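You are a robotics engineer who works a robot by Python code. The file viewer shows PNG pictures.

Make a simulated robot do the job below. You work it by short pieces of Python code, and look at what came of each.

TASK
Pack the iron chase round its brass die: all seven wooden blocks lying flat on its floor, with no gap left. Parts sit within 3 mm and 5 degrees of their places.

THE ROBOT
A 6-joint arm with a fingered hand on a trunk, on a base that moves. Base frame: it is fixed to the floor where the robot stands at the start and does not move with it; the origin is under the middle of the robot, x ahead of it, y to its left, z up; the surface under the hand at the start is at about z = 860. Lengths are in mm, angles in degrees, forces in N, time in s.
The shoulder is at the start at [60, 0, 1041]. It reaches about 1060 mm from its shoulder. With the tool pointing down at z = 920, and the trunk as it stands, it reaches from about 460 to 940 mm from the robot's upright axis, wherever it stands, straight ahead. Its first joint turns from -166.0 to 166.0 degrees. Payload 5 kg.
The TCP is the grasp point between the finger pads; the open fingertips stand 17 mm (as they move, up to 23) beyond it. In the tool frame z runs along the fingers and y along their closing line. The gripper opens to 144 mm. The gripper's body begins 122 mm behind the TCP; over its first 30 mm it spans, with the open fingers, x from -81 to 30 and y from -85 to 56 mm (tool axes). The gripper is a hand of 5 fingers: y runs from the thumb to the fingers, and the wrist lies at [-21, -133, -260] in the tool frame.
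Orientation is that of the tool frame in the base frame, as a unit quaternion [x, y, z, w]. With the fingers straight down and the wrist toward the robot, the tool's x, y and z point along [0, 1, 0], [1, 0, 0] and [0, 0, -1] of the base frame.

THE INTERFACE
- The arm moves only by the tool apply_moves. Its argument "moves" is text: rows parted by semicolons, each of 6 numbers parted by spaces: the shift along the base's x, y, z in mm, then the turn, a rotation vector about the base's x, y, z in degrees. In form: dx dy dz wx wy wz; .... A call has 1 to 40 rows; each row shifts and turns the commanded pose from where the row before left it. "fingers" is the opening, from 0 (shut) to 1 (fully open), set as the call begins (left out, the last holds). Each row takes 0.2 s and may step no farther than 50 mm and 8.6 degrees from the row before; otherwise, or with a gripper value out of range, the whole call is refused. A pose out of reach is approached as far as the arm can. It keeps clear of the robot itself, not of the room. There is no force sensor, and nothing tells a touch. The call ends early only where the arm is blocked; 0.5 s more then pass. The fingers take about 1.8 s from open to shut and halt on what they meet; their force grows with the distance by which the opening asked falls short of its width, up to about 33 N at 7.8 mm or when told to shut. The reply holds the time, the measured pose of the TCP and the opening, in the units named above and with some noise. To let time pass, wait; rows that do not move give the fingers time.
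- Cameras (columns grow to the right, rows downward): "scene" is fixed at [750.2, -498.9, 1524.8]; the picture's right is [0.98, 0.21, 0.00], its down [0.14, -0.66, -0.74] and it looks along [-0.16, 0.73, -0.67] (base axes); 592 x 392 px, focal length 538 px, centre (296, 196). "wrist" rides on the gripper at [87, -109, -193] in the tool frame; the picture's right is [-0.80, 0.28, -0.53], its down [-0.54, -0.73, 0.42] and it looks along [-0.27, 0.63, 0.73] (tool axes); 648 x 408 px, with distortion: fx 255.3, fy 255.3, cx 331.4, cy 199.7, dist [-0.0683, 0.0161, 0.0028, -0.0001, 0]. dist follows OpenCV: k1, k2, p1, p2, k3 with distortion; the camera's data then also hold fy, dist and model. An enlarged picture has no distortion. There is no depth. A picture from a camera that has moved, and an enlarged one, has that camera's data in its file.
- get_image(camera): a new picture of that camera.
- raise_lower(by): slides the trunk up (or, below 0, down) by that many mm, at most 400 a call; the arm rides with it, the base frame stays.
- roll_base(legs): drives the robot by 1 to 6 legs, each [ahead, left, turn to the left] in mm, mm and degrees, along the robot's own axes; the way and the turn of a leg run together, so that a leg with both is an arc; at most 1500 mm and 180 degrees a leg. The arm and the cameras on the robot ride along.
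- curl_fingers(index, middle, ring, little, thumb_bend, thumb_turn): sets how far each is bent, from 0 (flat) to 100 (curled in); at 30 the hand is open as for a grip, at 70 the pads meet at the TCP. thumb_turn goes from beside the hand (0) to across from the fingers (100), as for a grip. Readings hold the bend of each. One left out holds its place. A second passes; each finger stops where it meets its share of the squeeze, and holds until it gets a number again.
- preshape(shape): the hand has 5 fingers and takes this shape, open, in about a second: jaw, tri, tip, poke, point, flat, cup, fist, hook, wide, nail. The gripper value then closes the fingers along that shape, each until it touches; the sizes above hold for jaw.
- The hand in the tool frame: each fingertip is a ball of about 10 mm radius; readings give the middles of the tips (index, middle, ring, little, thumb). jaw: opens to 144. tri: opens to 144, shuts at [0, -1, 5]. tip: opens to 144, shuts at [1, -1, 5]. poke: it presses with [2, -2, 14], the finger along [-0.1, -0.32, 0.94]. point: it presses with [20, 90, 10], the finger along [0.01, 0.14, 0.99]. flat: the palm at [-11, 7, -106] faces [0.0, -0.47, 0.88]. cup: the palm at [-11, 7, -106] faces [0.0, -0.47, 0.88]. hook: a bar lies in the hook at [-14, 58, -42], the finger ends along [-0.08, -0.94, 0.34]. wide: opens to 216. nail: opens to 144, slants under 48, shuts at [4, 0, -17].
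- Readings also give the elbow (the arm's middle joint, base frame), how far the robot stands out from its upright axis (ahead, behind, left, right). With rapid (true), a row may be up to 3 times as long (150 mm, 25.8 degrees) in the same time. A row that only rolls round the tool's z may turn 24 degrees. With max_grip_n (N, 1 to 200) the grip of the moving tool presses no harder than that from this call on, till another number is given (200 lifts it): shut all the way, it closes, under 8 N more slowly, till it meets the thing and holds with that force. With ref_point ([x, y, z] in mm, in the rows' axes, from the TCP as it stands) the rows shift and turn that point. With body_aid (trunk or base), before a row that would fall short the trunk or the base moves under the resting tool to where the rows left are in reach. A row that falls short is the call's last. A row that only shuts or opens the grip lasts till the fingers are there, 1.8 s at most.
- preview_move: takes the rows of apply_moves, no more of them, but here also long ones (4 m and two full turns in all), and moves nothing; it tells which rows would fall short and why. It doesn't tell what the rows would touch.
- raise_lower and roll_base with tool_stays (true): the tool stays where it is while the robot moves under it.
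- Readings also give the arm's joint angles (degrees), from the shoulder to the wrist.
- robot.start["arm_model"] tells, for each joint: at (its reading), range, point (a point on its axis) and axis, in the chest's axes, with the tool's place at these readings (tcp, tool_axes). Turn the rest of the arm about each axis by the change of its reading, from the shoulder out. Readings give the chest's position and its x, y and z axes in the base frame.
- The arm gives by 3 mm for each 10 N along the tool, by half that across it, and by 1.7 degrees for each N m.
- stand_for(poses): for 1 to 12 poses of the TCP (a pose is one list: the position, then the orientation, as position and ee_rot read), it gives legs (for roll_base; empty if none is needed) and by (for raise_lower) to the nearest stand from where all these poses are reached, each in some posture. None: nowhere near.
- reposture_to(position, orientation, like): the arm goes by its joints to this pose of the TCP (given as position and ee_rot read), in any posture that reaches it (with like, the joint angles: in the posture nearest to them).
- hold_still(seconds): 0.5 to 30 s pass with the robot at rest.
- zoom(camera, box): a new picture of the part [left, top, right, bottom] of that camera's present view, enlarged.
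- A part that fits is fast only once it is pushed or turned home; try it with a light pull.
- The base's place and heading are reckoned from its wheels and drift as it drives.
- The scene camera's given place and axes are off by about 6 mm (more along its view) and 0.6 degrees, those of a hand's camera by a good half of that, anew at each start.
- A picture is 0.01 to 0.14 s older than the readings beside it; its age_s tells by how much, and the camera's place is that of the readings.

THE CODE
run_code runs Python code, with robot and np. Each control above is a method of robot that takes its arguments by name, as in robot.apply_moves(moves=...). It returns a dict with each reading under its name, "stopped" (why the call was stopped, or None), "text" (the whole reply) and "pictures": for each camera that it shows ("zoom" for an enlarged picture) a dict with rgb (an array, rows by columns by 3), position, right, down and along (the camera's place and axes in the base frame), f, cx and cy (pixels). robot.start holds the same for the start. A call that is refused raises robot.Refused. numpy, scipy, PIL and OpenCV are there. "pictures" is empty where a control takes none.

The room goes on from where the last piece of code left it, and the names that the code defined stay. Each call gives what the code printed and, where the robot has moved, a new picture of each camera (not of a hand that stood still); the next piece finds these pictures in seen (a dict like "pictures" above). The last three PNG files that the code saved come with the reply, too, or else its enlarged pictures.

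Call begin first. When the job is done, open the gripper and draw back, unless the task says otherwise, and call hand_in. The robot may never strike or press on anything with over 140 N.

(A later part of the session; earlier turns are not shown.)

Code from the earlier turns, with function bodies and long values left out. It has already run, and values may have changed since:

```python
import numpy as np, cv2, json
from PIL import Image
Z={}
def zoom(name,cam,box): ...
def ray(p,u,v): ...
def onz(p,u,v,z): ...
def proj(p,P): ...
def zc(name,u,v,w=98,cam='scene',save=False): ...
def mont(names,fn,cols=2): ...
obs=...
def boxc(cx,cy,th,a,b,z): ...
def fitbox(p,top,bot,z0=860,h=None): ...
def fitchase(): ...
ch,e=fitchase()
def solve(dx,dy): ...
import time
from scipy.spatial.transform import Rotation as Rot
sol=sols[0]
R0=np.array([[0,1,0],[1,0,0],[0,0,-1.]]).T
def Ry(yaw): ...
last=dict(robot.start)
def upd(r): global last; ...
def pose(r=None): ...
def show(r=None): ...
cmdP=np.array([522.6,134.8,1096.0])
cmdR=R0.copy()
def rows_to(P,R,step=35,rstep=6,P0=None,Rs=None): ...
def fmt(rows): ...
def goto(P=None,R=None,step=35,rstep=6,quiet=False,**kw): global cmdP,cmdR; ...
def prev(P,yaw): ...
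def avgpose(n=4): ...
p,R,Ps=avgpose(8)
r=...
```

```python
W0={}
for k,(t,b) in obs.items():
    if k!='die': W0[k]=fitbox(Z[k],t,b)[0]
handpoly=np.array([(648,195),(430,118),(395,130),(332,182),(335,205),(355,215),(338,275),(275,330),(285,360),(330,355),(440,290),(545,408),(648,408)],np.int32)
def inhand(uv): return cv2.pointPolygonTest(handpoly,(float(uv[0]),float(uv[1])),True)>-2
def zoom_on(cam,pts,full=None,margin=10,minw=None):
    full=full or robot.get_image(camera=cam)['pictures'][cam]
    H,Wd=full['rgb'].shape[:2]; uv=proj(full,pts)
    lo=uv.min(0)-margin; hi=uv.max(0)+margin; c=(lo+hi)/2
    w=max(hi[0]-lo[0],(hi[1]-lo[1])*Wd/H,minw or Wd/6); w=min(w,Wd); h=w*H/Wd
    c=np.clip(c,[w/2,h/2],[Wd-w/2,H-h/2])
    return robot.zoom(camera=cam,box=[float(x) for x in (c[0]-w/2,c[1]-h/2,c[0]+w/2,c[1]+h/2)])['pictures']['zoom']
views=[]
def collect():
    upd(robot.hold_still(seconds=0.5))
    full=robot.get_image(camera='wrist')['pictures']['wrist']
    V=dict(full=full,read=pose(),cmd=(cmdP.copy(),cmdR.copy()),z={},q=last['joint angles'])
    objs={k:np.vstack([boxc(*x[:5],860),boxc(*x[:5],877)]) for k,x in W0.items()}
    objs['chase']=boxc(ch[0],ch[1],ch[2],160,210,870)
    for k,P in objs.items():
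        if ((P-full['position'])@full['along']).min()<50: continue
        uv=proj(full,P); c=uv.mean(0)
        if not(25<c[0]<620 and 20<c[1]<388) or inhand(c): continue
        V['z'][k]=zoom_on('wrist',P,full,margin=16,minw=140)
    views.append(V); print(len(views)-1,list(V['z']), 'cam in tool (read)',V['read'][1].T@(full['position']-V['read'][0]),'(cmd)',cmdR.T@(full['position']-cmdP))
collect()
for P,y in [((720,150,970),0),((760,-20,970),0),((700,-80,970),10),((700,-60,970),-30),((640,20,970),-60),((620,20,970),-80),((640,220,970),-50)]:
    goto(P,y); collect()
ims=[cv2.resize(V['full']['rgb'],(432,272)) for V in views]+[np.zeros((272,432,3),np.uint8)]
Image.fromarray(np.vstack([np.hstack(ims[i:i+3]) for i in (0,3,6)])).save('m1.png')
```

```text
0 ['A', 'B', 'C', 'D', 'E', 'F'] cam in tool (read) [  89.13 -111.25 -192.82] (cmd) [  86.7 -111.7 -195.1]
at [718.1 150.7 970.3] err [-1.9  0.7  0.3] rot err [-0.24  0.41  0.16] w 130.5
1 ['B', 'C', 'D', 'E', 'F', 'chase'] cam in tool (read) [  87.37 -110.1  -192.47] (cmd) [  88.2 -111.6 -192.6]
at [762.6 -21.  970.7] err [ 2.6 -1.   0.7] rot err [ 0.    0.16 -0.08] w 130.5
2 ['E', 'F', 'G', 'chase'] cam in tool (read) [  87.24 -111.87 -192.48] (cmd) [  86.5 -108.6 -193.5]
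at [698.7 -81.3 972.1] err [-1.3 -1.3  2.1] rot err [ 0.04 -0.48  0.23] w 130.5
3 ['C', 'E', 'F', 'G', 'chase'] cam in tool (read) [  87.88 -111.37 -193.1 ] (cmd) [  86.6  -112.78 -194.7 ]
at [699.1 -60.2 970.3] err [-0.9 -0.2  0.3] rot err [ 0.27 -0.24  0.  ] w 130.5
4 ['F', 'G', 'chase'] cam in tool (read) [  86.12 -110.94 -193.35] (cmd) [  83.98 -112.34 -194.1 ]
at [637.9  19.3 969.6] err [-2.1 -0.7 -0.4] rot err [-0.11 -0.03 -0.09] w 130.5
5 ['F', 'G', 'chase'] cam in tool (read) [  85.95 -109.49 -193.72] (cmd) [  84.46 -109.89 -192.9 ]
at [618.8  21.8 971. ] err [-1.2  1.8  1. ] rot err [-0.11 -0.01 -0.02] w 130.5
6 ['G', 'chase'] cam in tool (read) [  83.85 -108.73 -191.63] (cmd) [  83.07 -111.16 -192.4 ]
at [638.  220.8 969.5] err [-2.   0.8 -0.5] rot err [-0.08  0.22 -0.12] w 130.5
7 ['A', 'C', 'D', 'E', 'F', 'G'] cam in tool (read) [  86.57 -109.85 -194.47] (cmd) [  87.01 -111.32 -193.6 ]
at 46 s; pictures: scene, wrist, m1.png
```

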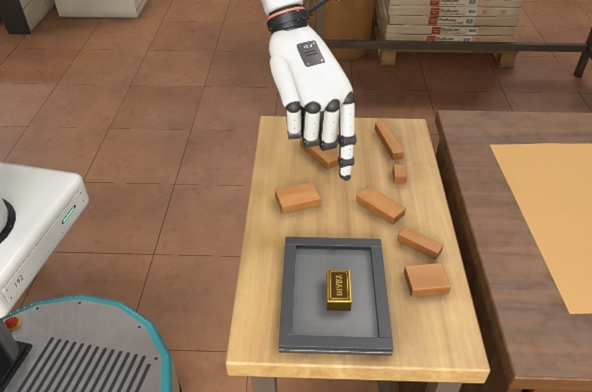

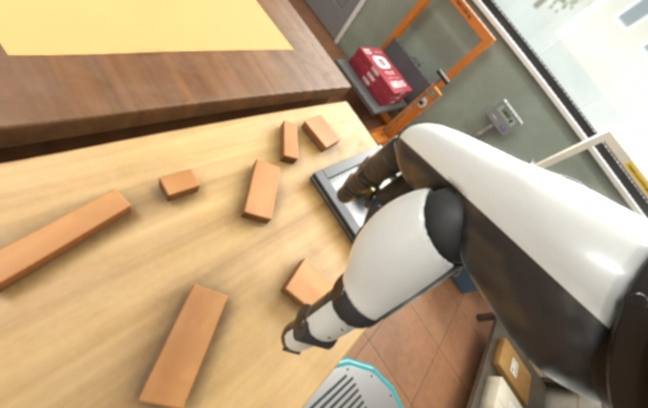

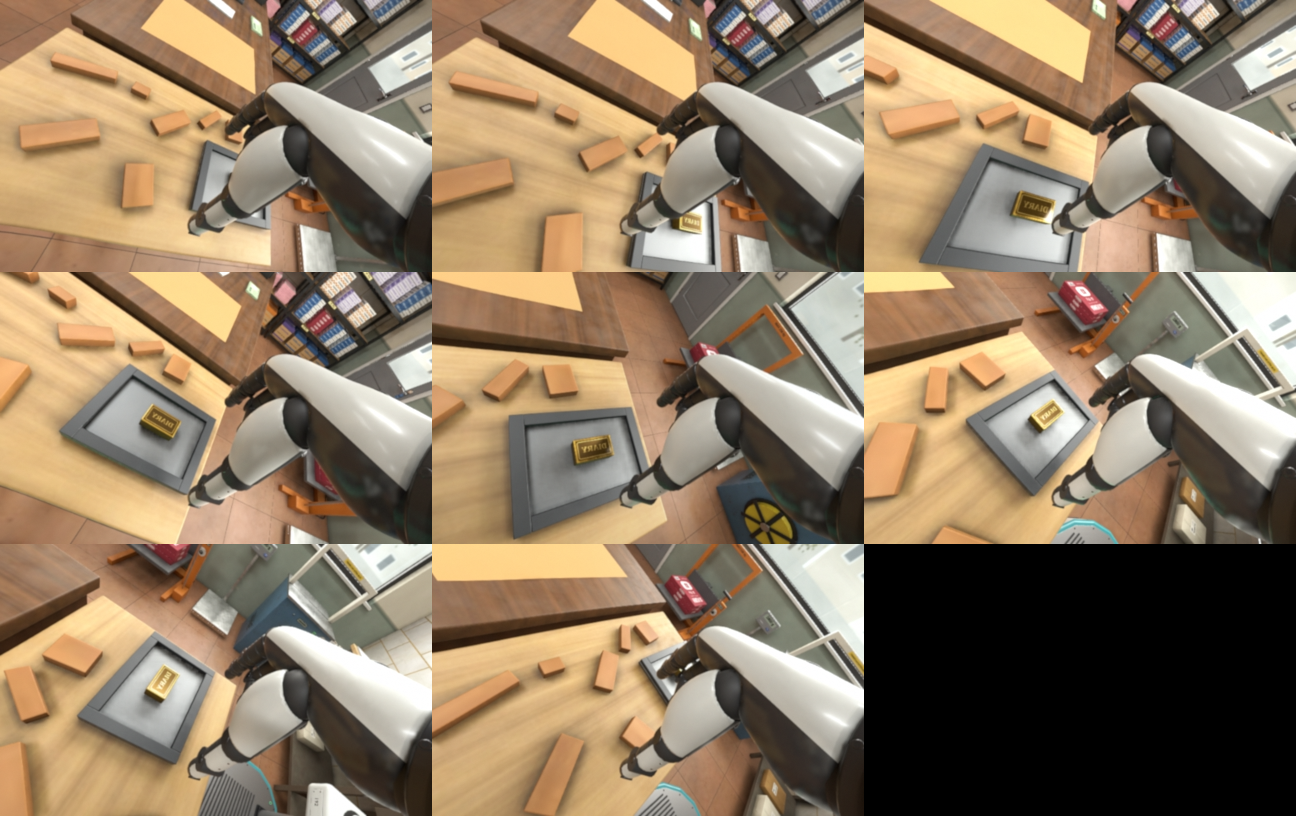

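```python
for P,y in [((700,260,970),10),((760,220,970),50),((800,40,970),50),((780,20,970),85),((700,120,990),20)]:
    goto(P,y); collect()
ims=[cv2.resize(V['full']['rgb'],(432,272)) for V in views[8:]]+[np.zeros((272,432,3),np.uint8)]
Image.fromarray(np.vstack([np.hstack(ims[i:i+3]) for i in (0,3)])).save('m1.png')
Image.fromarray(views[4]['z']['chase']['rgb']).save('m2.png')
for V in views:
    f=V['full']; Rc=np.array([f['right'],f['down'],f['along']]).T
    Rt=V['cmd'][1].T@Rc
    if V is views[0]: Rt0=Rt
    print(Rot.from_matrix(Rt@Rt0.T).as_rotvec(degrees=True),Rot.from_matrix(V['read'][1].T@Rc@Rt0.T).as_rotvec(degrees=True))
```

```text
at [700.3 259.7 970.9] err [ 0.3 -0.3  0.9] rot err [-0.09  0.07  0.3 ] w 130.5
8 ['A', 'B', 'C', 'E'] cam in tool (read) [  86.47 -110.03 -191.17] (cmd) [  85.79 -109.36 -192.1 ]
at [759.7 219.5 969.6] err [-0.3 -0.5 -0.4] rot err [-0.07  0.15  0.38] w 130.5
9 ['A', 'B', 'C', 'D', 'E', 'G'] cam in tool (read) [  88.26 -109.41 -194.12] (cmd) [  87.06 -110.   -194.  ]
at [800.3  38.5 969.3] err [ 0.3 -1.5 -0.7] rot err [0.12 0.32 0.23] w 130.5
10 ['A', 'B', 'C', 'D', 'E', 'F', 'G', 'chase'] cam in tool (read) [  90.   -109.82 -194.21] (cmd) [  87.36 -110.9  -194.1 ]
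at [779.3  19.1 971.4] err [-0.7 -0.9  1.4] rot err [-0.23 -0.1   0.19] w 130.5
11 ['A', 'B', 'C', 'D', 'E', 'F', 'G', 'chase'] cam in tool (read) [  87.79 -109.24 -191.96] (cmd) [  88.35 -110.02 -193.3 ]
at [699.5 119.3 988.8] err [-0.5 -0.7 -1.2] rot err [ 0.    0.   -0.05] w 130.5
12 ['A', 'B', 'C', 'D', 'E', 'F'] cam in tool (read) [  88.66 -110.9  -194.  ] (cmd) [  88.31 -111.63 -192.6 ]
[-0. -0. -0.] [-0.08 -0.08  0.08]
[ 0.08  0.06 -0.02] [-0.    0.14 -0.1 ]
[0.07 0.02 0.04] [-0.09  0.02 -0.04]
[-0.19  0.11 -0.1 ] [-0.19  0.11  0.04]
[-0.15  0.35 -0.14] [-0.13  0.09  0.22]
[-0.03 -0.07  0.17] [-0.09  0.15  0.18]
[-0.12  0.17 -0.14] [-0.    0.18 -0.15]
[-0.06 -0.23  0.26] [-0.18  0.09  0.14]
[-0.01  0.16 -0.02] [-0.18  0.14  0.12]
[ 0.24  0.33 -0.11] [0.16 0.12 0.11]
[ 0.01  0.32 -0.08] [-0.06  0.1   0.14]
[ 0.08 -0.08  0.01] [-0.15  0.04  0.19]
[-0.03  0.1   0.06] [-0.03  0.1   0.01]
at 60 s; pictures: scene, wrist, m1.png, m2.png
```

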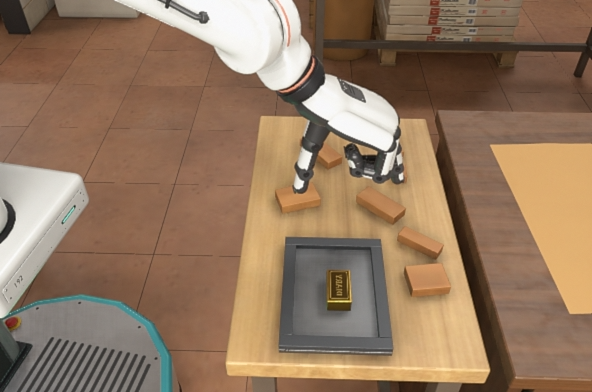

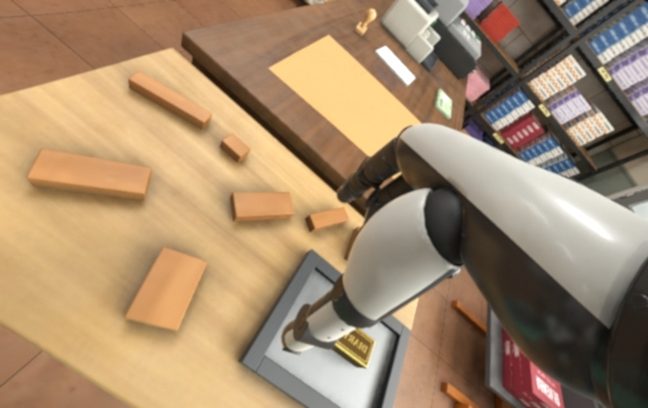

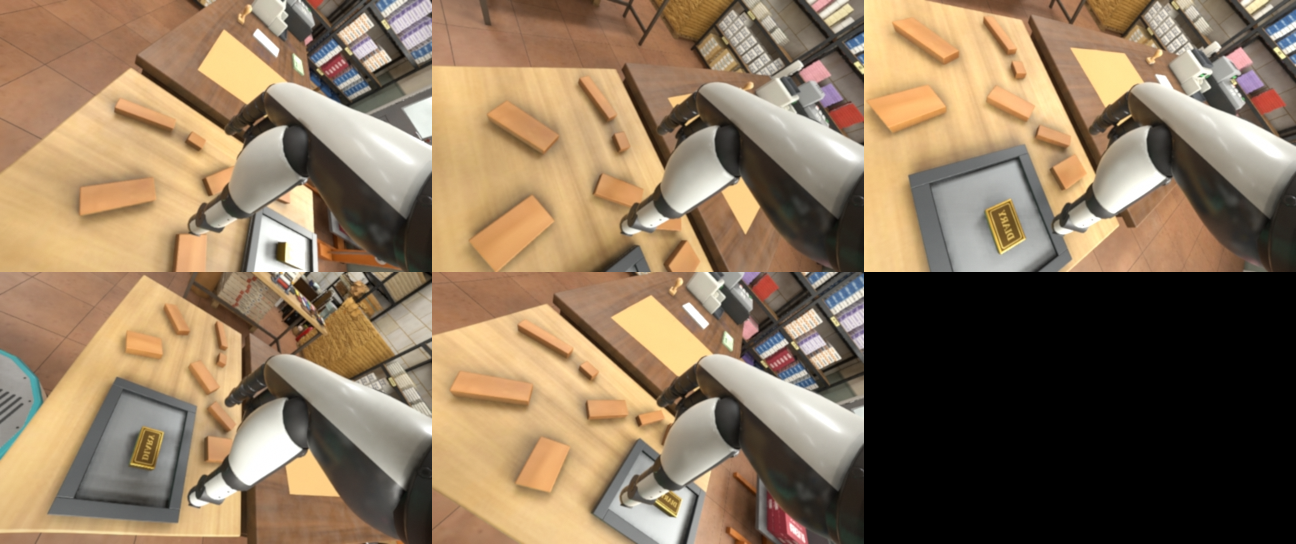

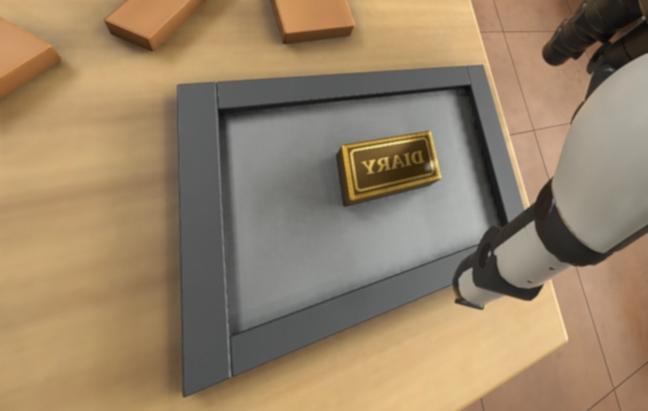

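```python
src=r'''
from scipy.ndimage import map_coordinates, gaussian_filter
from scipy.sparse import lil_matrix
def rv(w): return cv2.Rodrigues(np.radians(np.asarray(w,float)))[0]
def Rz(a): return rv([0,0,a])
def camR(p): 
    M=np.array([p['right'],p['down'],p['along']]).T; U,_,Vt=np.linalg.svd(M); return U@Vt
def pj(p,C,P):
    q=(P-C[0])@C[1]; return np.stack([p['f']*q[...,0]/q[...,2]+p['cx']-.5,p['f']*q[...,1]/q[...,2]+p['cy']-.5],-1)
EDG=[(a,b,c,sb,sc) for a,b,c in [(0,1,2),(1,0,2),(2,0,1)] for sb in(-1,1) for sc in(-1,1)]
# box=(centre,R,dims); samples: unit coords S (times dims/2), offset O (mm), tangent T, edge id
def samples(box,o,r=0.7,sp=4,inner=False):
    c,R,d=box; ol=R.T@(o-c); S=[];O=[];T=[];E=[]
    for ei,(a,b,cc,sb,sc) in enumerate(EDG):
        n1=np.eye(3)[b]*sb; n2=np.eye(3)[cc]*sc
        v1=ol@n1-d[b]/2; v2=ol@n2-d[cc]/2
        if inner:
            if a==2: continue
            if sc<0:
                if v1>-0.12*abs(v2): continue
                off=np.zeros(3)
            else:
                m=-n1+n2
                if v1<0: m=m/np.sqrt(2)
                else:
                    m=-n1*abs(v2)+n2*abs(v1); m/=np.linalg.norm(m)
                off=r*(n1-n2+m)
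        else:
            if v1<=0 and v2<=0: continue
            if v1>0 and v2>0: m=(n1+n2)/np.sqrt(2)
            else:
                m=n1*abs(v2)+n2*abs(v1); m/=np.linalg.norm(m)
            off=r*(m-n1-n2)
        n=int(np.clip(round(d[a]/sp),3,40)); t=np.linspace(-1,1,n)*(1-5/d[a])
        for x in t:
            s=np.zeros(3); s[a]=x; s[b]=sb; s[cc]=sc; S.append(s);O.append(off);T.append(np.eye(3)[a]);E.append(ei)
    return np.array(S),np.array(O),np.array(T),np.array(E)
def pts(box,S,O): return box[0]+(S*box[2]/2+O)@box[1].T
def occl(P,o,boxes,shr=0.3):
    h=np.zeros(len(P),bool)
    for c,R,d in boxes:
        A=(P-c)@R; D=(o-P)@R; D=np.where(abs(D)<1e-9,1e-9,D); hd=np.array(d)/2-shr
        t1=(-hd-A)/D; t2=(hd-A)/D
        lo=np.minimum(t1,t2).max(1); hi=np.maximum(t1,t2).min(1)
        h|=(hi>np.maximum(lo,0.001))
    return h
def prep(p):
    if 'g' not in p:
        im=p['rgb'].astype(np.float32)
        p['s']=gaussian_filter(im,(0.8,0.8,0)); p['g']=True
    return p['s']
def prof(p,uv,n,ts,tw=3):
    im=prep(p); t=np.stack([-n[:,1],n[:,0]],1); out=0
    for k in np.linspace(-tw,tw,5):
        X=uv[:,None,:]+n[:,None,:]*ts[None,:,None]+k*t[:,None,:]
        out=out+np.stack([map_coordinates(im[...,c],[X[...,1],X[...,0]],order=1,mode='nearest') for c in range(3)],-1)
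    return out/5
def search(p,uv,n,w,thr=2.0):
    ts=np.arange(-w-1.5,w+1.51,0.5); Q=prof(p,uv,n,ts)
    g=np.linalg.norm(Q[:,2:]-Q[:,:-2],axis=2); ts=ts[1:-1]
    pk=np.zeros_like(g,bool); pk[:,1:-1]=(g[:,1:-1]>=g[:,2:])&(g[:,1:-1]>g[:,:-2])
    sc=np.where(pk,g*np.exp(-.5*(ts/w)**2),0); i=sc.argmax(1).clip(1,len(ts)-2); k=np.arange(len(uv))
    a,b,c=g[k,i-1],g[k,i],g[k,i+1]; den=a-2*b+c
    d=ts[i]+0.25*(a-c)/np.where(abs(den)<1e-6,-1e-6,den)
    return d,(sc[k,i]>thr),b
def coarse(p,uv,n,S):
    im=prep(p); gx=np.gradient(im,axis=1); gy=np.gradient(im,axis=0)
    xx=(gx*gx).sum(2); xy=(gx*gy).sum(2); yy=(gy*gy).sum(2); H,W=xx.shape
    sh=np.array([(i,j) for i in range(-S,S+1,2) for j in range(-S,S+1,2)])
    X=np.round(uv[None]+sh[:,None]).astype(int); x=X[...,0].clip(0,W-1); y=X[...,1].clip(0,H-1)
    xx,xy,yy=[gaussian_filter(a,1.2) for a in(xx,xy,yy)]
    g=np.sqrt(np.maximum(0,xx[y,x]*n[:,0]**2+2*xy[y,x]*n[:,0]*n[:,1]+yy[y,x]*n[:,1]**2))
    return sh[np.minimum(g,7).sum(1).argmax()]
def measure(p,C,box,w=4,S=0,occ=(),inner=False,mask=None,r=0.7,sp=4,edges=None):
    s,O,T,E=samples(box,C[0],r=r,inner=inner,sp=sp); P=pts(box,s,O); uv=pj(p,C,P)
    t=pj(p,C,P+T@box[1].T)-uv; t/=np.linalg.norm(t,axis=1)[:,None]; n=np.stack([t[:,1],-t[:,0]],1)
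    H,W=p['rgb'].shape[:2]; ok=(uv[:,0]>6)&(uv[:,0]<W-6)&(uv[:,1]>6)&(uv[:,1]<H-6)&~occl(P,C[0],occ)
    if edges is not None: ok&=np.isin(E,edges)
    if mask is not None: ok&=mask(p,P,uv)
    s,O,uv,n,E=s[ok],O[ok],uv[ok],n[ok],E[ok]
    if len(s)==0: return dict(p=p,S=s,O=O,uv=uv,n=n,E=E,scale=1)
    if S: uv=uv+coarse(p,uv,n,S)
    d,ok,g=search(p,uv,n,w)
    return dict(p=p,S=s[ok],O=O[ok],uv=(uv+n*d[:,None])[ok],n=n[ok],E=E[ok],scale=np.linalg.norm(box[0]-C[0])/p['f'])
def resid(m,C,box):
    if len(m['S'])==0: return np.zeros(0)
    return ((pj(m['p'],C,pts(box,m['S'],m['O']))-m['uv'])*m['n']).sum(1)*m['scale']
def draw(p,C,boxes,ms=(),img=None,col=(0,255,0),up=1):
    im=cv2.resize(p['rgb'],None,fx=up,fy=up,interpolation=cv2.INTER_CUBIC) if img is None else img
    for b in boxes:
        s,O,T,E=samples(b[:3],C[0],sp=3,inner=len(b)>3)
        for u in pj(p,C,pts(b[:3],s,O)):
            if np.all(abs(u)<5000): cv2.circle(im,tuple(np.round(((u+.5)*up-.5)*8).astype(int).tolist()),6,col,-1,cv2.LINE_AA,3)
    for m in ms:
        for u in m['uv']: cv2.circle(im,tuple(np.round(((u+.5)*up-.5)*8).astype(int).tolist()),6,(0,0,255),-1,cv2.LINE_AA,3)
    return im
def save(ims,fn,cols=2):
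    H=max(i.shape[0] for i in ims); W=max(i.shape[1] for i in ims)
    ims=[np.pad(i,((0,H-i.shape[0]),(0,W-i.shape[1]),(0,0))) for i in ims]
    while len(ims)%cols: ims.append(np.zeros_like(ims[0]))
    Image.fromarray(np.vstack([np.hstack(ims[i:i+cols]) for i in range(0,len(ims),cols)])).save(fn)
'''
open('vis.py','w').write(src); exec(src)
names=list('ABCDEFG')
# params
def unpack(x):
    o={}; o['sc']=x[0:6]; o['mt']=x[6:12]; o['z']=x[12]; o['h']=x[13]; o['ch']=x[14:22]; o['die']=x[22:28]
    o['b']={k:x[28+5*i:33+5*i] for i,k in enumerate(names)}; o['v']=x[63:].reshape(-1,6); return o
x=np.r_[np.zeros(12),860,17,ch[:6],17.4,8.3,707.09,7.67,10.39,35.55,59.62,21.74,np.concatenate([W0[k][:5] for k in names]),np.zeros(6*len(views))]
def boxes_of(o):
    B={k:(np.array([b[0],b[1],o['z']+o['h']/2]),Rz(b[2]),np.array([b[3],b[4],o['h']])) for k,b in o['b'].items()}
    c=o['ch']; B['out']=(np.array([c[0],c[1],o['z']+c[6]/2]),Rz(c[2]),np.array([c[3]+2*c[5],c[4]+2*c[5],c[6]]))
    B['in']=(np.array([c[0],c[1],o['z']+(c[6]+c[7])/2]),Rz(c[2]),np.array([c[3],c[4],c[6]-c[7]]))
    d=o['die']; B['die']=(np.array([d[0],d[1],o['z']+c[7]+d[5]/2]),Rz(d[2]),d[3:6]); return B
def cam_of(o,vi):
    if vi<0:
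        p=Z['A']; return (p['position']+o['sc'][:3],rv(o['sc'][3:])@camR(p))
    p=views[vi]['full']; R=camR(p); v=o['v'][vi]
    return (p['position']+R@o['mt'][:3]+v[:3], rv(v[3:])@R@rv(o['mt'][3:]))
items=[(-1,k,Z[k]) for k in names+['die']]+[(-1,kk,Z[k]) for k in['c1','c2','c3','c4'] for kk in('in','out')]
for vi,V in enumerate(views):
    for k,p in V['z'].items():
        items+= [(vi,kk,p) for kk in('in','out','die')] if k=='chase' else [(vi,k,p)]
hm=np.zeros((408,648),np.uint8); cv2.fillPoly(hm,[handpoly],1); hm=cv2.dilate(hm,np.ones((7,7)))
def wmask(full,C):
    def f(p,P,uv):
        ff=dict(full,position=C[0],right=C[1][:,0],down=C[1][:,1],along=C[1][:,2])
        u=proj(ff,P); return hm[u[:,1].astype(int).clip(0,407),u[:,0].astype(int).clip(0,647)]==0
    return f
def assoc(x,wmm,Smm,only=None):
    o=unpack(x); B=boxes_of(o); M=[]
    for vi,k,p in items:
        if only and k not in only: continue
        C=cam_of(o,vi); sc=np.linalg.norm(B[k][0]-C[0])/p['f']
        occ=[B[j] for j in B if j!=k and j not in('in','out')]
        m=measure(p,C,B[k],w=max(2,wmm/sc),S=int(Smm/sc),occ=occ,inner=k=='in',mask=wmask(views[vi]['full'],C) if vi>=0 else None,sp=6)
        if len(m['S'])>5: m['vi']=vi;m['k']=k;M.append(m)
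    return M
def BA(x,M,sig=0.25,vs=(0.8,0.12)):
    def f(x):
        o=unpack(x); B=boxes_of(o); Cs={vi:cam_of(o,vi) for vi in range(-1,len(views))}
        r=np.concatenate([resid(m,Cs[m['vi']],B[m['k']]) for m in M])/sig
        r=np.sign(r)*np.sqrt(np.log1p(r*r))*0.5
        return np.r_[r,o['sc'][:3]/6,o['sc'][3:]/.6,o['mt'][:3]/3,o['mt'][3:]/.35,(o['v'][:,:3]/vs[0]).ravel(),(o['v'][:,3:]/vs[1]).ravel(),(x[12:63]-x00[12:63])/20]
    for it in range(8):
        r=f(x); J=np.stack([(f(x+np.eye(len(x))[i]*1e-3)-r)/1e-3 for i in range(len(x))],1)
        lam=1
        dx=np.linalg.lstsq(J,-r,rcond=None)[0]
        while lam>0.01 and (f(x+lam*dx)**2).sum()>(r**2).sum(): lam/=2
        x=x+lam*dx
    return x,(r**2).sum(),J
x00=x.copy()
t0=time.time()
M=assoc(x,2,14,only=names); x,c,J=BA(x,M,sig=2); print(c,time.time()-t0); o=unpack(x); print(o)
```

```text
184.64750157300256 13.703424453735352
{'sc': array([-2.51,  0.07, -3.14, -0.23,  0.06, -0.14]), 'mt': array([ 0.62,  0.4 , -0.85,  0.02, -0.07,  0.25]), 'z': np.float64(862.7441406573145), 'h': np.float64(17.248138732945037), 'ch': array([699.98,  12.37,  10.21, 121.51, 170.03,  17.75,  17.4 ,   8.3 ]), 'die': array([707.09,   7.67,  10.39,  35.55,  59.62,  21.74]), 'b': {'A': array([618.46, 338.87,  46.44,  34.41,  95.76]), 'B': array([747.37, 402.97,  24.78,  22.65, 107.52]), 'C': array([776.75, 299.86,   8.62,  23.35,  35.11]), 'D': array([602.6 , 195.59,  28.86,  70.98,  46.83]), 'E': array([749.05, 206.88,  57.3 ,  34.84,  83.36]), 'F': array([820.78, 129.74,  65.31,  22.82,  70.96]), 'G': array([834.08,  54.57,  17.74,  59.06,  47.28])}, 'v': array([[-0.13,  0.15,  0.05,  0.01,  0.01, -0.03],
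       [-0.45, -0.57, -0.3 , -0.07,  0.07,  0.  ],
       [-0.32,  0.66, -0.17,  0.08,  0.05,  0.04],
       [-0.09,  0.46, -0.34,  0.01,  0.03,  0.05],
       [ 0.14, -0.34,  0.31, -0.02, -0.04, -0.04],
       [ 0.19, -0.77,  0.27, -0.1 , -0.04, -0.04],
       [ 0.43, -0.13,  0.24, -0.02, -0.06,  0.01],
       [-0.4 ,  0.69, -0.69,  0.13,  0.08, -0.01],
       [ 0.07,  0.12,  0.05,  0.02, -0.02,  0.  ],
       [ 0.28, -0.01,  0.11,  0.02, -0.05, -0.02],
       [ 0.11, -0.77,  0.19, -0.04, -0.01,  0.02],
       [ 0.22,  0.62,  0.3 ,  0.07, -0.02,  0.03],
       [ 0.02,  0.03,  0.03, -0.01, -0.01, -0.03]])}
at 60 s; pictures: none, as the robot has not moved
```

```python
# re-seed chase/die through the corrected scene camera
Cs=cam_of(o,-1)
def corr(p,C): return dict(p,position=C[0],right=C[1][:,0],down=C[1][:,1],along=C[1][:,2])
for i,zz in((14,17.4),(22,30)):
    uv=proj(Z['A'],[x[i],x[i+1],860+zz]); x[i:i+2]=onz(corr(Z['A'],Cs),*uv,x[12]+zz)[:2]
x00=x.copy()
M=assoc(x,2,3); x,c,J=BA(x,M,sig=0.8); print(c)
M=assoc(x,1.2,0); x,c,J=BA(x,M,sig=0.3); print(c)
M=assoc(x,0.8,0); x,c,J=BA(x,M,sig=0.2); print(c)
o=unpack(x); B=boxes_of(o)
for k,v in o.items(): print(k,v)
print('sd',np.sqrt(np.diag(np.linalg.inv(J.T@J)))[:28])
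r=np.concatenate([resid(m,cam_of(o,m['vi']),B[m['k']]) for m in M]); print('median abs',np.median(abs(r)),len(r))
def bl(B): return [B[k]+((1,) if k=='in' else ()) for k in B]
save([draw(views[4]['z']['chase'],cam_of(o,4),bl(B)),draw(views[11]['z']['chase'],cam_of(o,11),bl(B)),draw(Z['chase'],cam_of(o,-1),bl(B)),draw(views[9]['z']['D'],cam_of(o,9),bl(B))],'m1.png')
```

```text
703.0167111846836
1138.0113751886201
1494.3158932389506
sc [-2.62 -1.26 -1.9  -0.2  -0.05 -0.08]
mt [ 1.92  1.22 -2.09  0.24 -0.01  0.18]
z 864.1553709664887
h 17.293954751791837
ch [699.19   2.79  10.13 120.11 167.95  17.88  17.24   8.31]
die [706.11  -2.15  10.22  35.13  59.16  22.2 ]
b {'A': array([618.88, 337.28,  46.82,  34.44,  95.  ]), 'B': array([747.59, 401.8 ,  25.  ,  22.41, 106.89]), 'C': array([776.97, 299.35,   8.88,  23.24,  35.08]), 'D': array([602.87, 194.27,  29.19,  70.9 ,  47.05]), 'E': array([749.63, 206.15,  57.65,  35.09,  82.8 ]), 'F': array([821.37, 129.38,  65.63,  23.16,  70.94]), 'G': array([834.72,  53.85,  18.  ,  59.22,  47.22])}
v [[ 0.47  0.15  0.21  0.02  0.12 -0.01]
 [-0.92  0.01  0.02 -0.02  0.11 -0.02]
 [-0.13  0.87  0.01  0.1   0.08  0.07]
 [ 0.2   1.18  0.03 -0.09  0.09  0.04]
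 [-0.45  0.2  -0.41  0.08  0.02  0.04]
 [ 0.38 -0.51 -0.6   0.25 -0.14  0.04]
 [ 0.81 -1.35  0.52 -0.03 -0.22 -0.07]
 [-0.12  1.04 -0.54  0.18  0.13  0.05]
 [-0.78  0.29  0.93  0.1   0.    0.06]
 [ 0.22 -0.57 -0.36  0.03 -0.03  0.04]
 [ 0.79 -0.88  0.14 -0.1   0.08  0.05]
 [ 0.86  0.97  0.38 -0.12  0.03  0.08]
 [ 0.25 -0.08  0.19 -0.01  0.05 -0.03]]
sd [1.04 1.34 2.72 0.03 0.03 0.09 1.43 1.16 1.91 0.06 0.05 0.07 2.69 0.06 0.4  0.42 0.09 0.26 0.36 0.05 0.1  0.12 0.4  0.43 0.13 0.12 0.16 0.16]
median abs 0.15698812485884867 6165
at 60 s; pictures: m1.png
```

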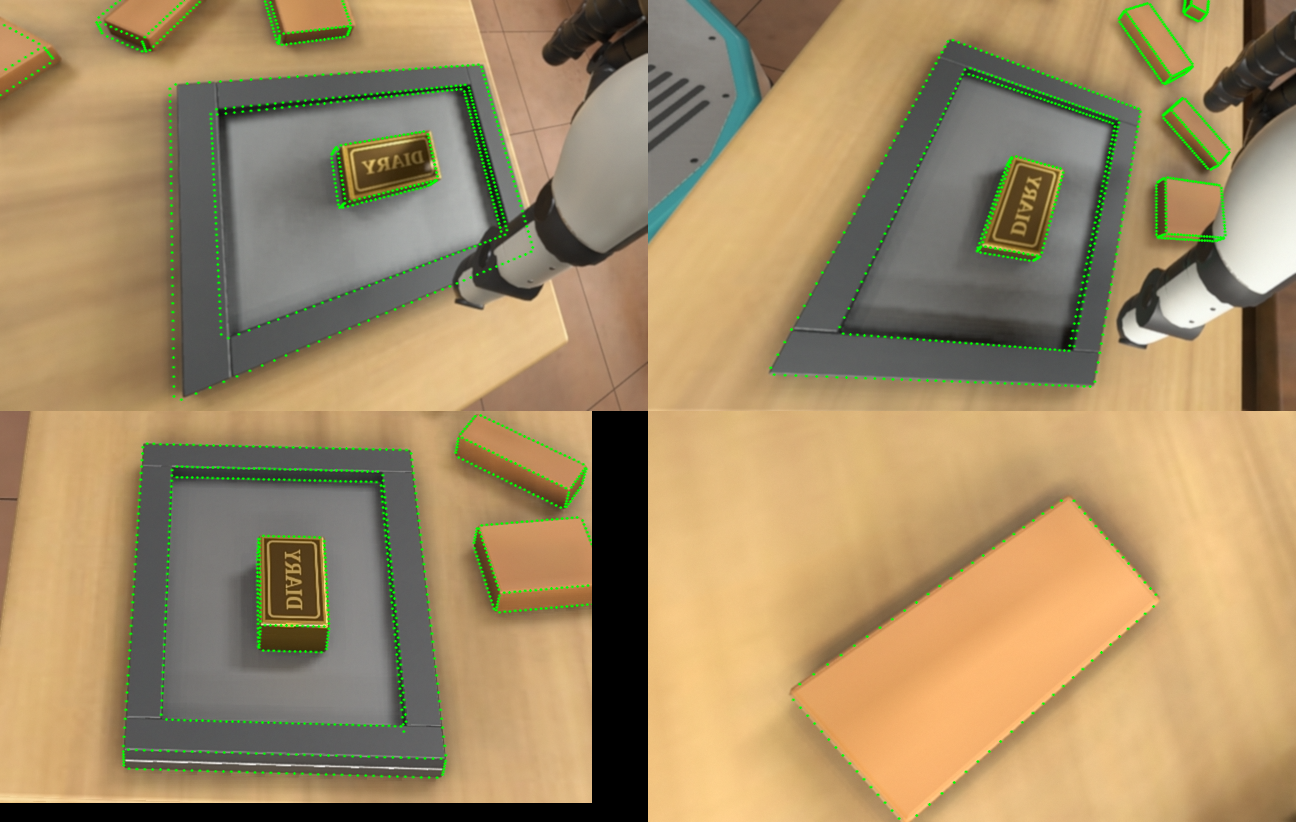

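```python
print([round(float(max(np.abs(p['position']-V['full']['position']).max() for p in V['z'].values())),2) for V in views])
M=assoc(x,1.5,6); x,c,J=BA(x,M,sig=1.5,vs=(1.5,0.25)); print(c)
M=assoc(x,1.5,0); x,c,J=BA(x,M,sig=0.4,vs=(1.5,0.25)); print(c)
M=assoc(x,0.9,0); x,c,J=BA(x,M,sig=0.2,vs=(1.2,0.2)); print(c)
o=unpack(x); B=boxes_of(o)
for k,v in o.items(): print(k,v)
for vi in range(-1,len(views)):
    print(vi,[(m['k'],round(float(np.median(abs(resid(m,cam_of(o,vi),B[m['k']])))),2)) for m in M if m['vi']==vi])
save([draw(views[i]['z']['chase'],cam_of(o,i),bl(B)) for i in (2,4,5,10)],'m1.png')
```

```text
[0.0, 0.0, 0.0, 0.0, 0.0, 0.0, 0.0, 0.0, 0.0, 0.0, 0.0, 0.0, 0.0]
238.04668906993206
808.4396286247227
1493.8807289757074
sc [-2.85 -4.68 -0.04 -0.3  -0.12  0.01]
mt [ 1.02  3.63 -2.34  0.38  0.17  0.08]
z 861.4275527981381
h 17.401080296093188
ch [698.7    0.88  10.26 120.89 168.74  17.84  17.51   8.12]
die [705.61  -3.23  10.36  35.36  57.58  22.28]
b {'A': array([617.52, 336.56,  46.95,  34.63,  95.24]), 'B': array([746.69, 401.71,  25.2 ,  22.56, 107.29]), 'C': array([776.4 , 298.85,   9.04,  23.36,  35.19]), 'D': array([601.65, 192.97,  29.28,  71.23,  47.23]), 'E': array([749.12, 205.18,  57.82,  35.2 ,  83.21]), 'F': array([821.43, 128.21,  65.85,  23.22,  71.32]), 'G': array([835.09,  52.35,  18.09,  59.54,  47.11])}
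v [[ 0.86 -0.48  0.25  0.13  0.26  0.02]
 [-0.47 -0.39 -0.18  0.1   0.2   0.01]
 [ 0.67  0.07  0.07  0.16  0.15  0.08]
 [ 0.46  0.26 -0.17 -0.04  0.16  0.03]
 [ 0.33  1.34 -0.37  0.16  0.11  0.12]
 [ 0.66  0.78 -0.66  0.25 -0.1   0.11]
 [ 0.45  1.29  0.79  0.15 -0.2   0.01]
 [ 0.29 -0.55 -0.82  0.36  0.12  0.12]
 [-1.13  0.76  1.17  0.17  0.11  0.09]
 [-0.36  0.16 -0.35 -0.02  0.12  0.08]
 [ 1.02 -0.83  0.35 -0.17  0.29  0.09]
 [ 0.07  0.92  0.77 -0.34  0.19  0.1 ]
 [ 0.3  -0.1   0.14  0.03  0.19 -0.  ]]
-1 [('A', 0.09), ('B', 0.1), ('C', 0.21), ('D', 0.13), ('E', 0.13), ('F', 0.15), ('G', 0.11), ('die', 0.34), ('in', 0.33), ('out', 0.12), ('in', 0.12), ('out', 0.11), ('in', 0.26), ('out', 0.1), ('in', 0.13), ('out', 0.05)]
0 [('A', 0.19), ('B', 0.16), ('C', 0.18), ('D', 0.15), ('E', 0.18), ('F', 0.16)]
1 [('B', 0.2), ('C', 0.18), ('D', 0.12), ('E', 0.08), ('F', 0.07), ('in', 0.68), ('out', 0.12), ('die', 0.12)]
2 [('E', 0.17), ('F', 0.15), ('G', 0.13), ('in', 0.31), ('out', 0.07), ('die', 0.16)]
3 [('C', 0.19), ('E', 0.25), ('F', 0.18), ('G', 0.17), ('in', 0.16), ('out', 0.24), ('die', 0.11)]
4 [('F', 0.23), ('G', 0.13), ('in', 0.26), ('out', 0.09), ('die', 0.21)]
5 [('F', 0.18), ('G', 0.13), ('in', 0.15), ('out', 0.16), ('die', 0.38)]
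6 [('G', 0.15), ('in', 0.14), ('out', 0.21), ('die', 0.29)]
7 [('A', 0.12), ('C', 0.12), ('D', 0.2), ('E', 0.12), ('F', 0.1), ('G', 0.11)]
8 [('A', 0.13), ('B', 0.14), ('C', 0.13), ('E', 0.22)]
9 [('A', 0.13), ('B', 0.13), ('C', 0.12), ('D', 0.09), ('E', 0.09), ('G', 0.12)]
10 [('A', 0.15), ('B', 0.18), ('C', 0.15), ('D', 0.26), ('E', 0.25), ('F', 0.18), ('G', 0.13), ('in', 0.54), ('out', 0.12), ('die', 0.36)]
11 [('A', 0.16), ('B', 0.11), ('C', 0.12), ('D', 0.26), ('E', 0.26), ('F', 0.25), ('G', 0.11), ('in', 0.26), ('out', 0.1), ('die', 0.27)]
12 [('A', 0.17), ('B', 0.16), ('C', 0.15), ('D', 0.09), ('E', 0.17), ('F', 0.15)]
at 60 s; pictures: m1.png
```

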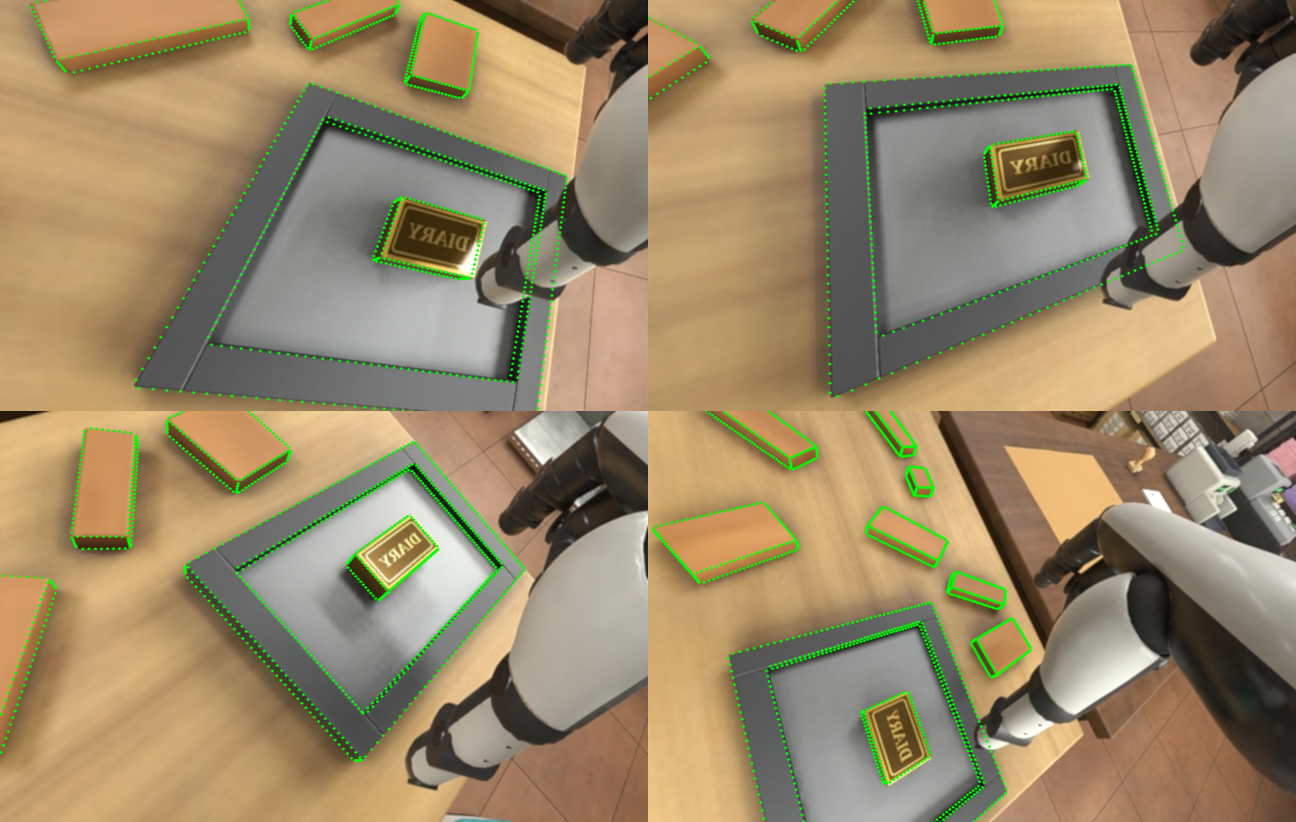

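```python
def BA(x,M,sig=0.25,vs=(0.8,0.12),n=10):
    def f(x):
        o=unpack(x); B=boxes_of(o); Cs={vi:cam_of(o,vi) for vi in range(-1,len(views))}
        r=np.concatenate([resid(m,Cs[m['vi']],B[m['k']]) for m in M])/sig*0.4
        return np.r_[r,o['sc'][:3]/6,o['sc'][3:]/.6,o['mt'][:3]/3,o['mt'][3:]/.35,(o['v'][:,:3]/vs[0]).ravel(),(o['v'][:,3:]/vs[1]).ravel(),(x[12:63]-x00[12:63])/50,(x[26]-x[25]-24)/0.01],len(r)
    for it in range(n):
        r,N=f(x)
        if it%3==0: J=np.stack([(f(x+np.eye(len(x))[i]*1e-3)[0]-r)/1e-3 for i in range(len(x))],1)
        w=np.ones(len(r)); w[:N]=1/np.sqrt(1+(r[:N]/0.4)**2)
        dx=np.linalg.lstsq(J*w[:,None],-r*w,rcond=None)[0]; x=x+dx
    return x,abs(dx).max(),J*w[:,None]
x[26]=59.4; x[23]+=0.7
for wmm,sg in((1.5,.5),(1,.25),(.8,.2)):
    M=assoc(x,wmm,0); x,c,J=BA(x,M,sig=sg,vs=(1,0.15),n=15); print(c)
o=unpack(x); B=boxes_of(o)
for k,v in o.items(): print(k,v)
print('sd',np.sqrt(np.diag(np.linalg.inv(J.T@J)))[:28])
for tag in('read','cmd'):
    T=np.array([V[tag][1].T@(cam_of(o,i)[0]-V[tag][0]) for i,V in enumerate(views)])
    Rr=Rot.from_matrix([V[tag][1].T@cam_of(o,i)[1] for i,V in enumerate(views)]); Rm=Rr.mean()
    print(tag,T.mean(0),T.std(0),(Rr*Rm.inv()).as_rotvec(degrees=True).std(0))
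    print(np.array([V[tag][1]@(T[i]-T.mean(0)) for i,V in enumerate(views)]))
```

```text
0.0009516684534073926
0.0023952155967597397
0.0009406181884173456
sc [-4.38 -5.7  -0.39 -0.31 -0.08 -0.13]
mt [ 0.46  3.71 -1.97  0.16 -0.03  0.14]
z 860.0691828219553
h 17.666925642113714
ch [697.85   0.57  10.12 120.96 168.86  17.87  17.8    8.48]
die [705.    -4.44  10.16  35.52  59.52  22.51]
b {'A': array([617.39, 336.75,  46.79,  34.56,  95.38]), 'B': array([746.79, 401.6 ,  24.95,  22.44, 107.45]), 'C': array([776.35, 298.62,   8.9 ,  23.32,  35.31]), 'D': array([601.22, 193.07,  29.14,  71.29,  47.33]), 'E': array([748.81, 204.92,  57.6 ,  35.31,  83.28]), 'F': array([821.  , 127.7 ,  65.65,  23.35,  71.34]), 'G': array([834.51,  51.63,  17.95,  59.53,  47.39])}
v [[ 0.6  -0.49  0.21  0.01  0.04 -0.05]
 [-0.58 -0.66 -0.3  -0.01 -0.02 -0.04]
 [ 0.39 -0.21 -0.    0.01 -0.03  0.01]
 [ 0.06 -0.03  0.   -0.11 -0.02 -0.03]
 [-0.25  0.73 -0.46 -0.05 -0.    0.06]
 [ 0.28  0.34 -0.74 -0.   -0.05  0.05]
 [-0.08  0.54  0.76 -0.03 -0.06 -0.03]
 [ 0.15 -0.46 -0.97  0.06  0.07  0.05]
 [-0.49  0.79  1.3   0.09 -0.03  0.02]
 [-0.25  0.18 -0.6   0.08 -0.1   0.  ]
 [ 0.41 -1.03  0.17 -0.08  0.03  0.  ]
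 [-0.45  0.63  0.55 -0.09  0.09  0.04]
 [ 0.32 -0.17  0.1  -0.01 -0.02 -0.07]]
sd [1.54 1.48 2.81 0.03 0.04 0.13 1.5  1.23 1.99 0.08 0.07 0.1  2.82 0.07 0.51 0.5  0.13 0.28 0.4  0.05 0.12 0.13 0.51 0.5  0.16 0.12 0.12 0.18]
read [  85.47 -114.06 -193.16] [1.34 0.88 0.65] [0.07 0.09 0.09]
[[-0.39  1.32 -0.  ]
 [-0.4  -0.61 -0.87]
 [-1.21 -0.28 -0.55]
 [-1.13  0.33  0.05]
 [-1.43  0.04 -0.16]
 [-0.5  -1.   -0.06]
 [-3.24 -1.59 -0.64]
 [-0.15 -1.25  0.46]
 [-0.12  0.   -0.58]
 [-0.43  1.44  0.49]
 [-1.38  1.02  1.35]
 [-0.84  1.69 -0.54]
 [-0.74  0.88  1.07]]
cmd [  84.54 -114.69 -193.58] [1.48 1.32 0.88] [0.11 0.16 0.11]
[[-0.2  -0.19  1.85]
 [-1.27  1.14 -1.16]
 [ 2.69 -0.1   0.04]
 [-1.82 -0.16  1.23]
 [-2.7  -0.65  0.16]
 [-0.88 -1.49 -1.3 ]
 [-3.42  0.21 -0.31]
 [ 0.36  0.27 -0.82]
 [ 1.13  0.46 -0.06]
 [-0.17  1.3  -0.06]
 [-0.32 -0.42  0.8 ]
 [-2.31  1.68  0.4 ]
 [-1.02  1.38 -0.76]]
at 60 s; pictures: none, as the robot has not moved
```

```python
CS=cam_of(o,-1); MT=o['mt'].copy()
CHc=np.array([o['ch'][0],o['ch'][1],0.]); CHa=float(o['ch'][2]); RC=Rz(CHa)
ZT=860.1; ZF=868.3; HB=17.8
World={k:[B[k][0].copy(),B[k][1].copy(),np.array([round(d/12)*12-.6 for d in B[k][2][:2]]+[HB])] for k in names}
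for k in names: World[k][0][2]=ZT+HB/2
for k in('in','out','die'): World[k]=list(B[k])
World['in'][2]=np.array([120.96,168.86,9.6]); World['in'][0][2]=ZF+4.8
def c2w(u,v,z): return CHc+RC@np.array([u,v,0])+[0,0,z]
def w2c(P): return RC.T@(np.array(P)-CHc)
Tm=np.array([V['read'][1].T@(cam_of(o,i)[0]-V['read'][0]) for i,V in enumerate(views)]).mean(0)
Rmnt=Rot.from_matrix([V['read'][1].T@cam_of(o,i)[1] for i,V in enumerate(views)]).mean().as_matrix()
tgt={k:np.array([12*(x_+w_/2)-60,12*(y_+h_/2)-84]) for k,(x_,y_,w_,h_) in sol.items()}; print(tgt)
src2=r'''
def cam0(full):
    R=camR(full); return (full['position']+R@MT[:3],R@rv(MT[3:]))
def tool_of(C):
    R=C[1]@Rmnt.T; return C[0]-R@Tm,R
def corners(b): return np.array([b[0]+b[1]@(np.array([i,j,k])*b[2]/2) for i in(-1,1) for j in(-1,1) for k in(-1,1)])
def handmask(p,cam):
    # dark or white, colourless pixels are hand (or chase); used only for block edges
    return None
def tipsW(T,r=None): return T[0]+np.array((r or last)['fingertips'])@T[1].T
palmpoly=np.array([(648,195),(430,118),(395,130),(385,195),(355,222),(338,275),(345,315),(375,320),(440,290),(545,408),(648,408)],np.int32)
def make_wmask(full,C,r):
    m=np.zeros((408,648),np.uint8); cv2.fillPoly(m,[palmpoly],1)
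    ff=corr(full,C); T=tool_of(C); tp=proj(ff,tipsW(T,r))
    I=lambda a:tuple(int(round(v)) for v in a)
    cv2.line(m,I(tp[4]),(355,300),1,30); cv2.line(m,I((tp[4]+np.array([345,305]))/2+[-6,4]),(355,300),1,44)
    cv2.line(m,I(tp[0]),(395,155),1,26)
    if r['shape']=='tri': cv2.line(m,I(tp[1]),(410,170),1,24)
    m=cv2.dilate(m,np.ones((3,3)))
    def f(p,P,uv):
        u=proj(ff,P); return m[u[:,1].astype(int).clip(0,407),u[:,0].astype(int).clip(0,647)]==0
    f.m=m
    return f
def irls(f,x,n=12,k=1.0):
    for it in range(n):
        r,N=f(x)
        if it%4==0: J=np.stack([(f(x+np.eye(len(x))[i]*1e-3)[0]-r)/1e-3 for i in range(len(x))],1)
        w=np.ones(len(r)); w[:N]=1/np.sqrt(1+(r[:N]/k)**2)
        x=x+np.linalg.lstsq(J*w[:,None],-r*w,rcond=None)[0]
    Jw=J*w[:,None]
    return x,np.sqrt(np.diag(np.linalg.inv(Jw.T@Jw)))
def occs(k,skip=()): return [World[j] for j in World if j not in(k,'in','out') and j not in skip]+([] if k in('in','out') else walls())
def walls():
    return [(c2w(u,v,ZF+4.7),RC,np.array([a,b,9.4])) for u,v,a,b in[(69.4,0,17.8,204),(-69.4,0,17.8,204),(0,93.4,121,17.8),(0,-93.4,121,17.8)]]
def snap(center=None,rad=55,wide=True):
    r=upd(robot.hold_still(seconds=0.5)); full=robot.get_image(camera='wrist')['pictures']['wrist']
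    C=cam0(full); T=tool_of(C); c=T[0]+[0,0,-10] if center is None else np.array(center)
    P=c+np.array([[i,j,k] for i in(-rad,rad) for j in(-rad,rad) for k in(-12,12)])*[.8,.8,1]
    S=dict(r=r,full=full,C=C,cmd=(cmdP.copy(),cmdR.copy()))
    S['w']=zoom_on('wrist',P,corr(full,C),margin=2)
    sf=corr(robot.start['pictures']['scene'],CS); S['s']=zoom_on('scene',P,sf,margin=2)
    S['ww']=[robot.zoom(camera='wrist',box=b)['pictures']['zoom'] for b in([60,60,360,249],[60,219,360,408])] if wide else []
    return S
def fit_cam(S,skip=()):
    C0=cam0(S['full']); x=np.zeros(6); T0=tool_of(C0)[0]
    Cf=lambda x:(T0+x[:3]+rv(x[3:])@(C0[0]-T0),rv(x[3:])@C0[1])
    for wmm,sg in((3,1.),(1.6,.4),(.9,.25)):
        C=Cf(x); mk=make_wmask(S['full'],C,S['r']); M=[]
        for p in [S['w']]+S['ww']:
            for k,b in World.items():
                if k in skip or ((corners(b)-C[0])@C[1][:,2]).min()<40: continue
                sc=np.linalg.norm(b[0]-C[0])/p['f']
                m=measure(p,C,b,w=max(1.5,wmm/sc),occ=occs(k),inner=k=='in',mask=mk,sp=5)
                if len(m['S']): m['k']=k; M.append(m)
        def f(x):
            C=Cf(x); r=np.concatenate([resid(m,C,World[m['k']])*(0.5 if m['k'] in('in','die') else 1) for m in M]+[np.zeros(0)])/sg*0.5
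            return np.r_[r,x[:3]/1.0,x[3:]/0.15],len(r)
        x,sd=irls(f,x,k=.5)
    S['C']=Cf(x); S['T']=tool_of(S['C']); S['M']=M; S['mk']=make_wmask(S['full'],S['C'],S['r']); S['dx']=x; S['sd']=sd
    return S
def yaw_of(R): return np.degrees(np.arctan2(R[1,1],R[0,1]))
def overlay(S,fn='m1.png',keys=None,ms=((),()),tips=True,raw=True):
    out=[]
    for (p,C),m in zip(((S['w'],S['C']),(S['s'],CS)),ms):
        im=p['rgb'].copy()
        for k in (keys or World):
            b=World[k]
            if ((corners(b)-C[0])@C[1][:,2]).min()<40: continue
            s,O,T,E=samples(b,C[0],sp=3,inner=k=='in'); P=pts(b,s,O); P=P[~occl(P,C[0],occs(k))]
            for u in pj(p,C,P):
                if np.all(abs(u)<5000): cv2.circle(im,tuple(np.round(u*8).astype(int).tolist()),6,(0,255,0),-1,cv2.LINE_AA,3)
        im=draw(p,C,[],m,img=im)
        if tips:
            for i in ([0,1,4] if S['r']['shape']=='tri' else [0,4]):
                P=tipsW(S['T'],S['r'])[i]; u=pj(p,C,P); cv2.circle(im,tuple(np.round(u).astype(int).tolist()),int(10*p['f']/((P-C[0])@C[1][:,2])),(255,0,255),1,cv2.LINE_AA)
        out.append(im)
    save(out+([S['w']['rgb'],S['s']['rgb']] if raw else []),fn)
def report(S):
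    T=S['T']; print('tool(vis)',T[0],'vs cmd',T[0]-S['cmd'][0],'rot',Rot.from_matrix(T[1]@S['cmd'][1].T).as_rotvec(degrees=True),'| vs read',T[0]-pose(S['r'])[0],'| cam corr',S['dx'],'sd',S['sd'][:3])
'''
open('vis2.py','w').write(src2); exec(src2)
c=World['C'][0]
goto([c[0],c[1],960],8.9,fingers=45/144)
goto([c[0],c[1],905],8.9)
S=fit_cam(snap()); report(S); overlay(S); print(last['fingertips'])
```

```text
{'G': array([-36., -54.]), 'D': array([ 24., -60.]), 'E': array([42.,  6.]), 'B': array([-48.,  30.]), 'F': array([-24.,  12.]), 'C': array([ 6., 36.]), 'A': array([12., 66.])}
at [775.5 294.3 959.3] err [-0.85 -4.32 -0.7 ] rot err [-0.11  0.4   0.02] w 49.9
at [773.  297.8 905. ] err [-3.35 -0.82  0.  ] rot err [-0.03  0.32  0.18] w 44.5
tool(vis) [774.12 298.16 904.05] vs cmd [-2.22 -0.46 -0.95] rot [-0.08  0.17  0.39] | vs read [ 1.12  0.46 -0.75] | cam corr [-0.19  0.84 -1.36  0.01 -0.    0.11] sd [0.09 0.08 0.13]
[[0.3, 32.0, 6.7], [-12.1, -5.5, -67.0], [-35.0, -9.4, -78.1], [-51.4, -13.1, -87.3], [0.0, -33.4, 4.0]]
at 64 s; pictures: scene, wrist, m1.png
```

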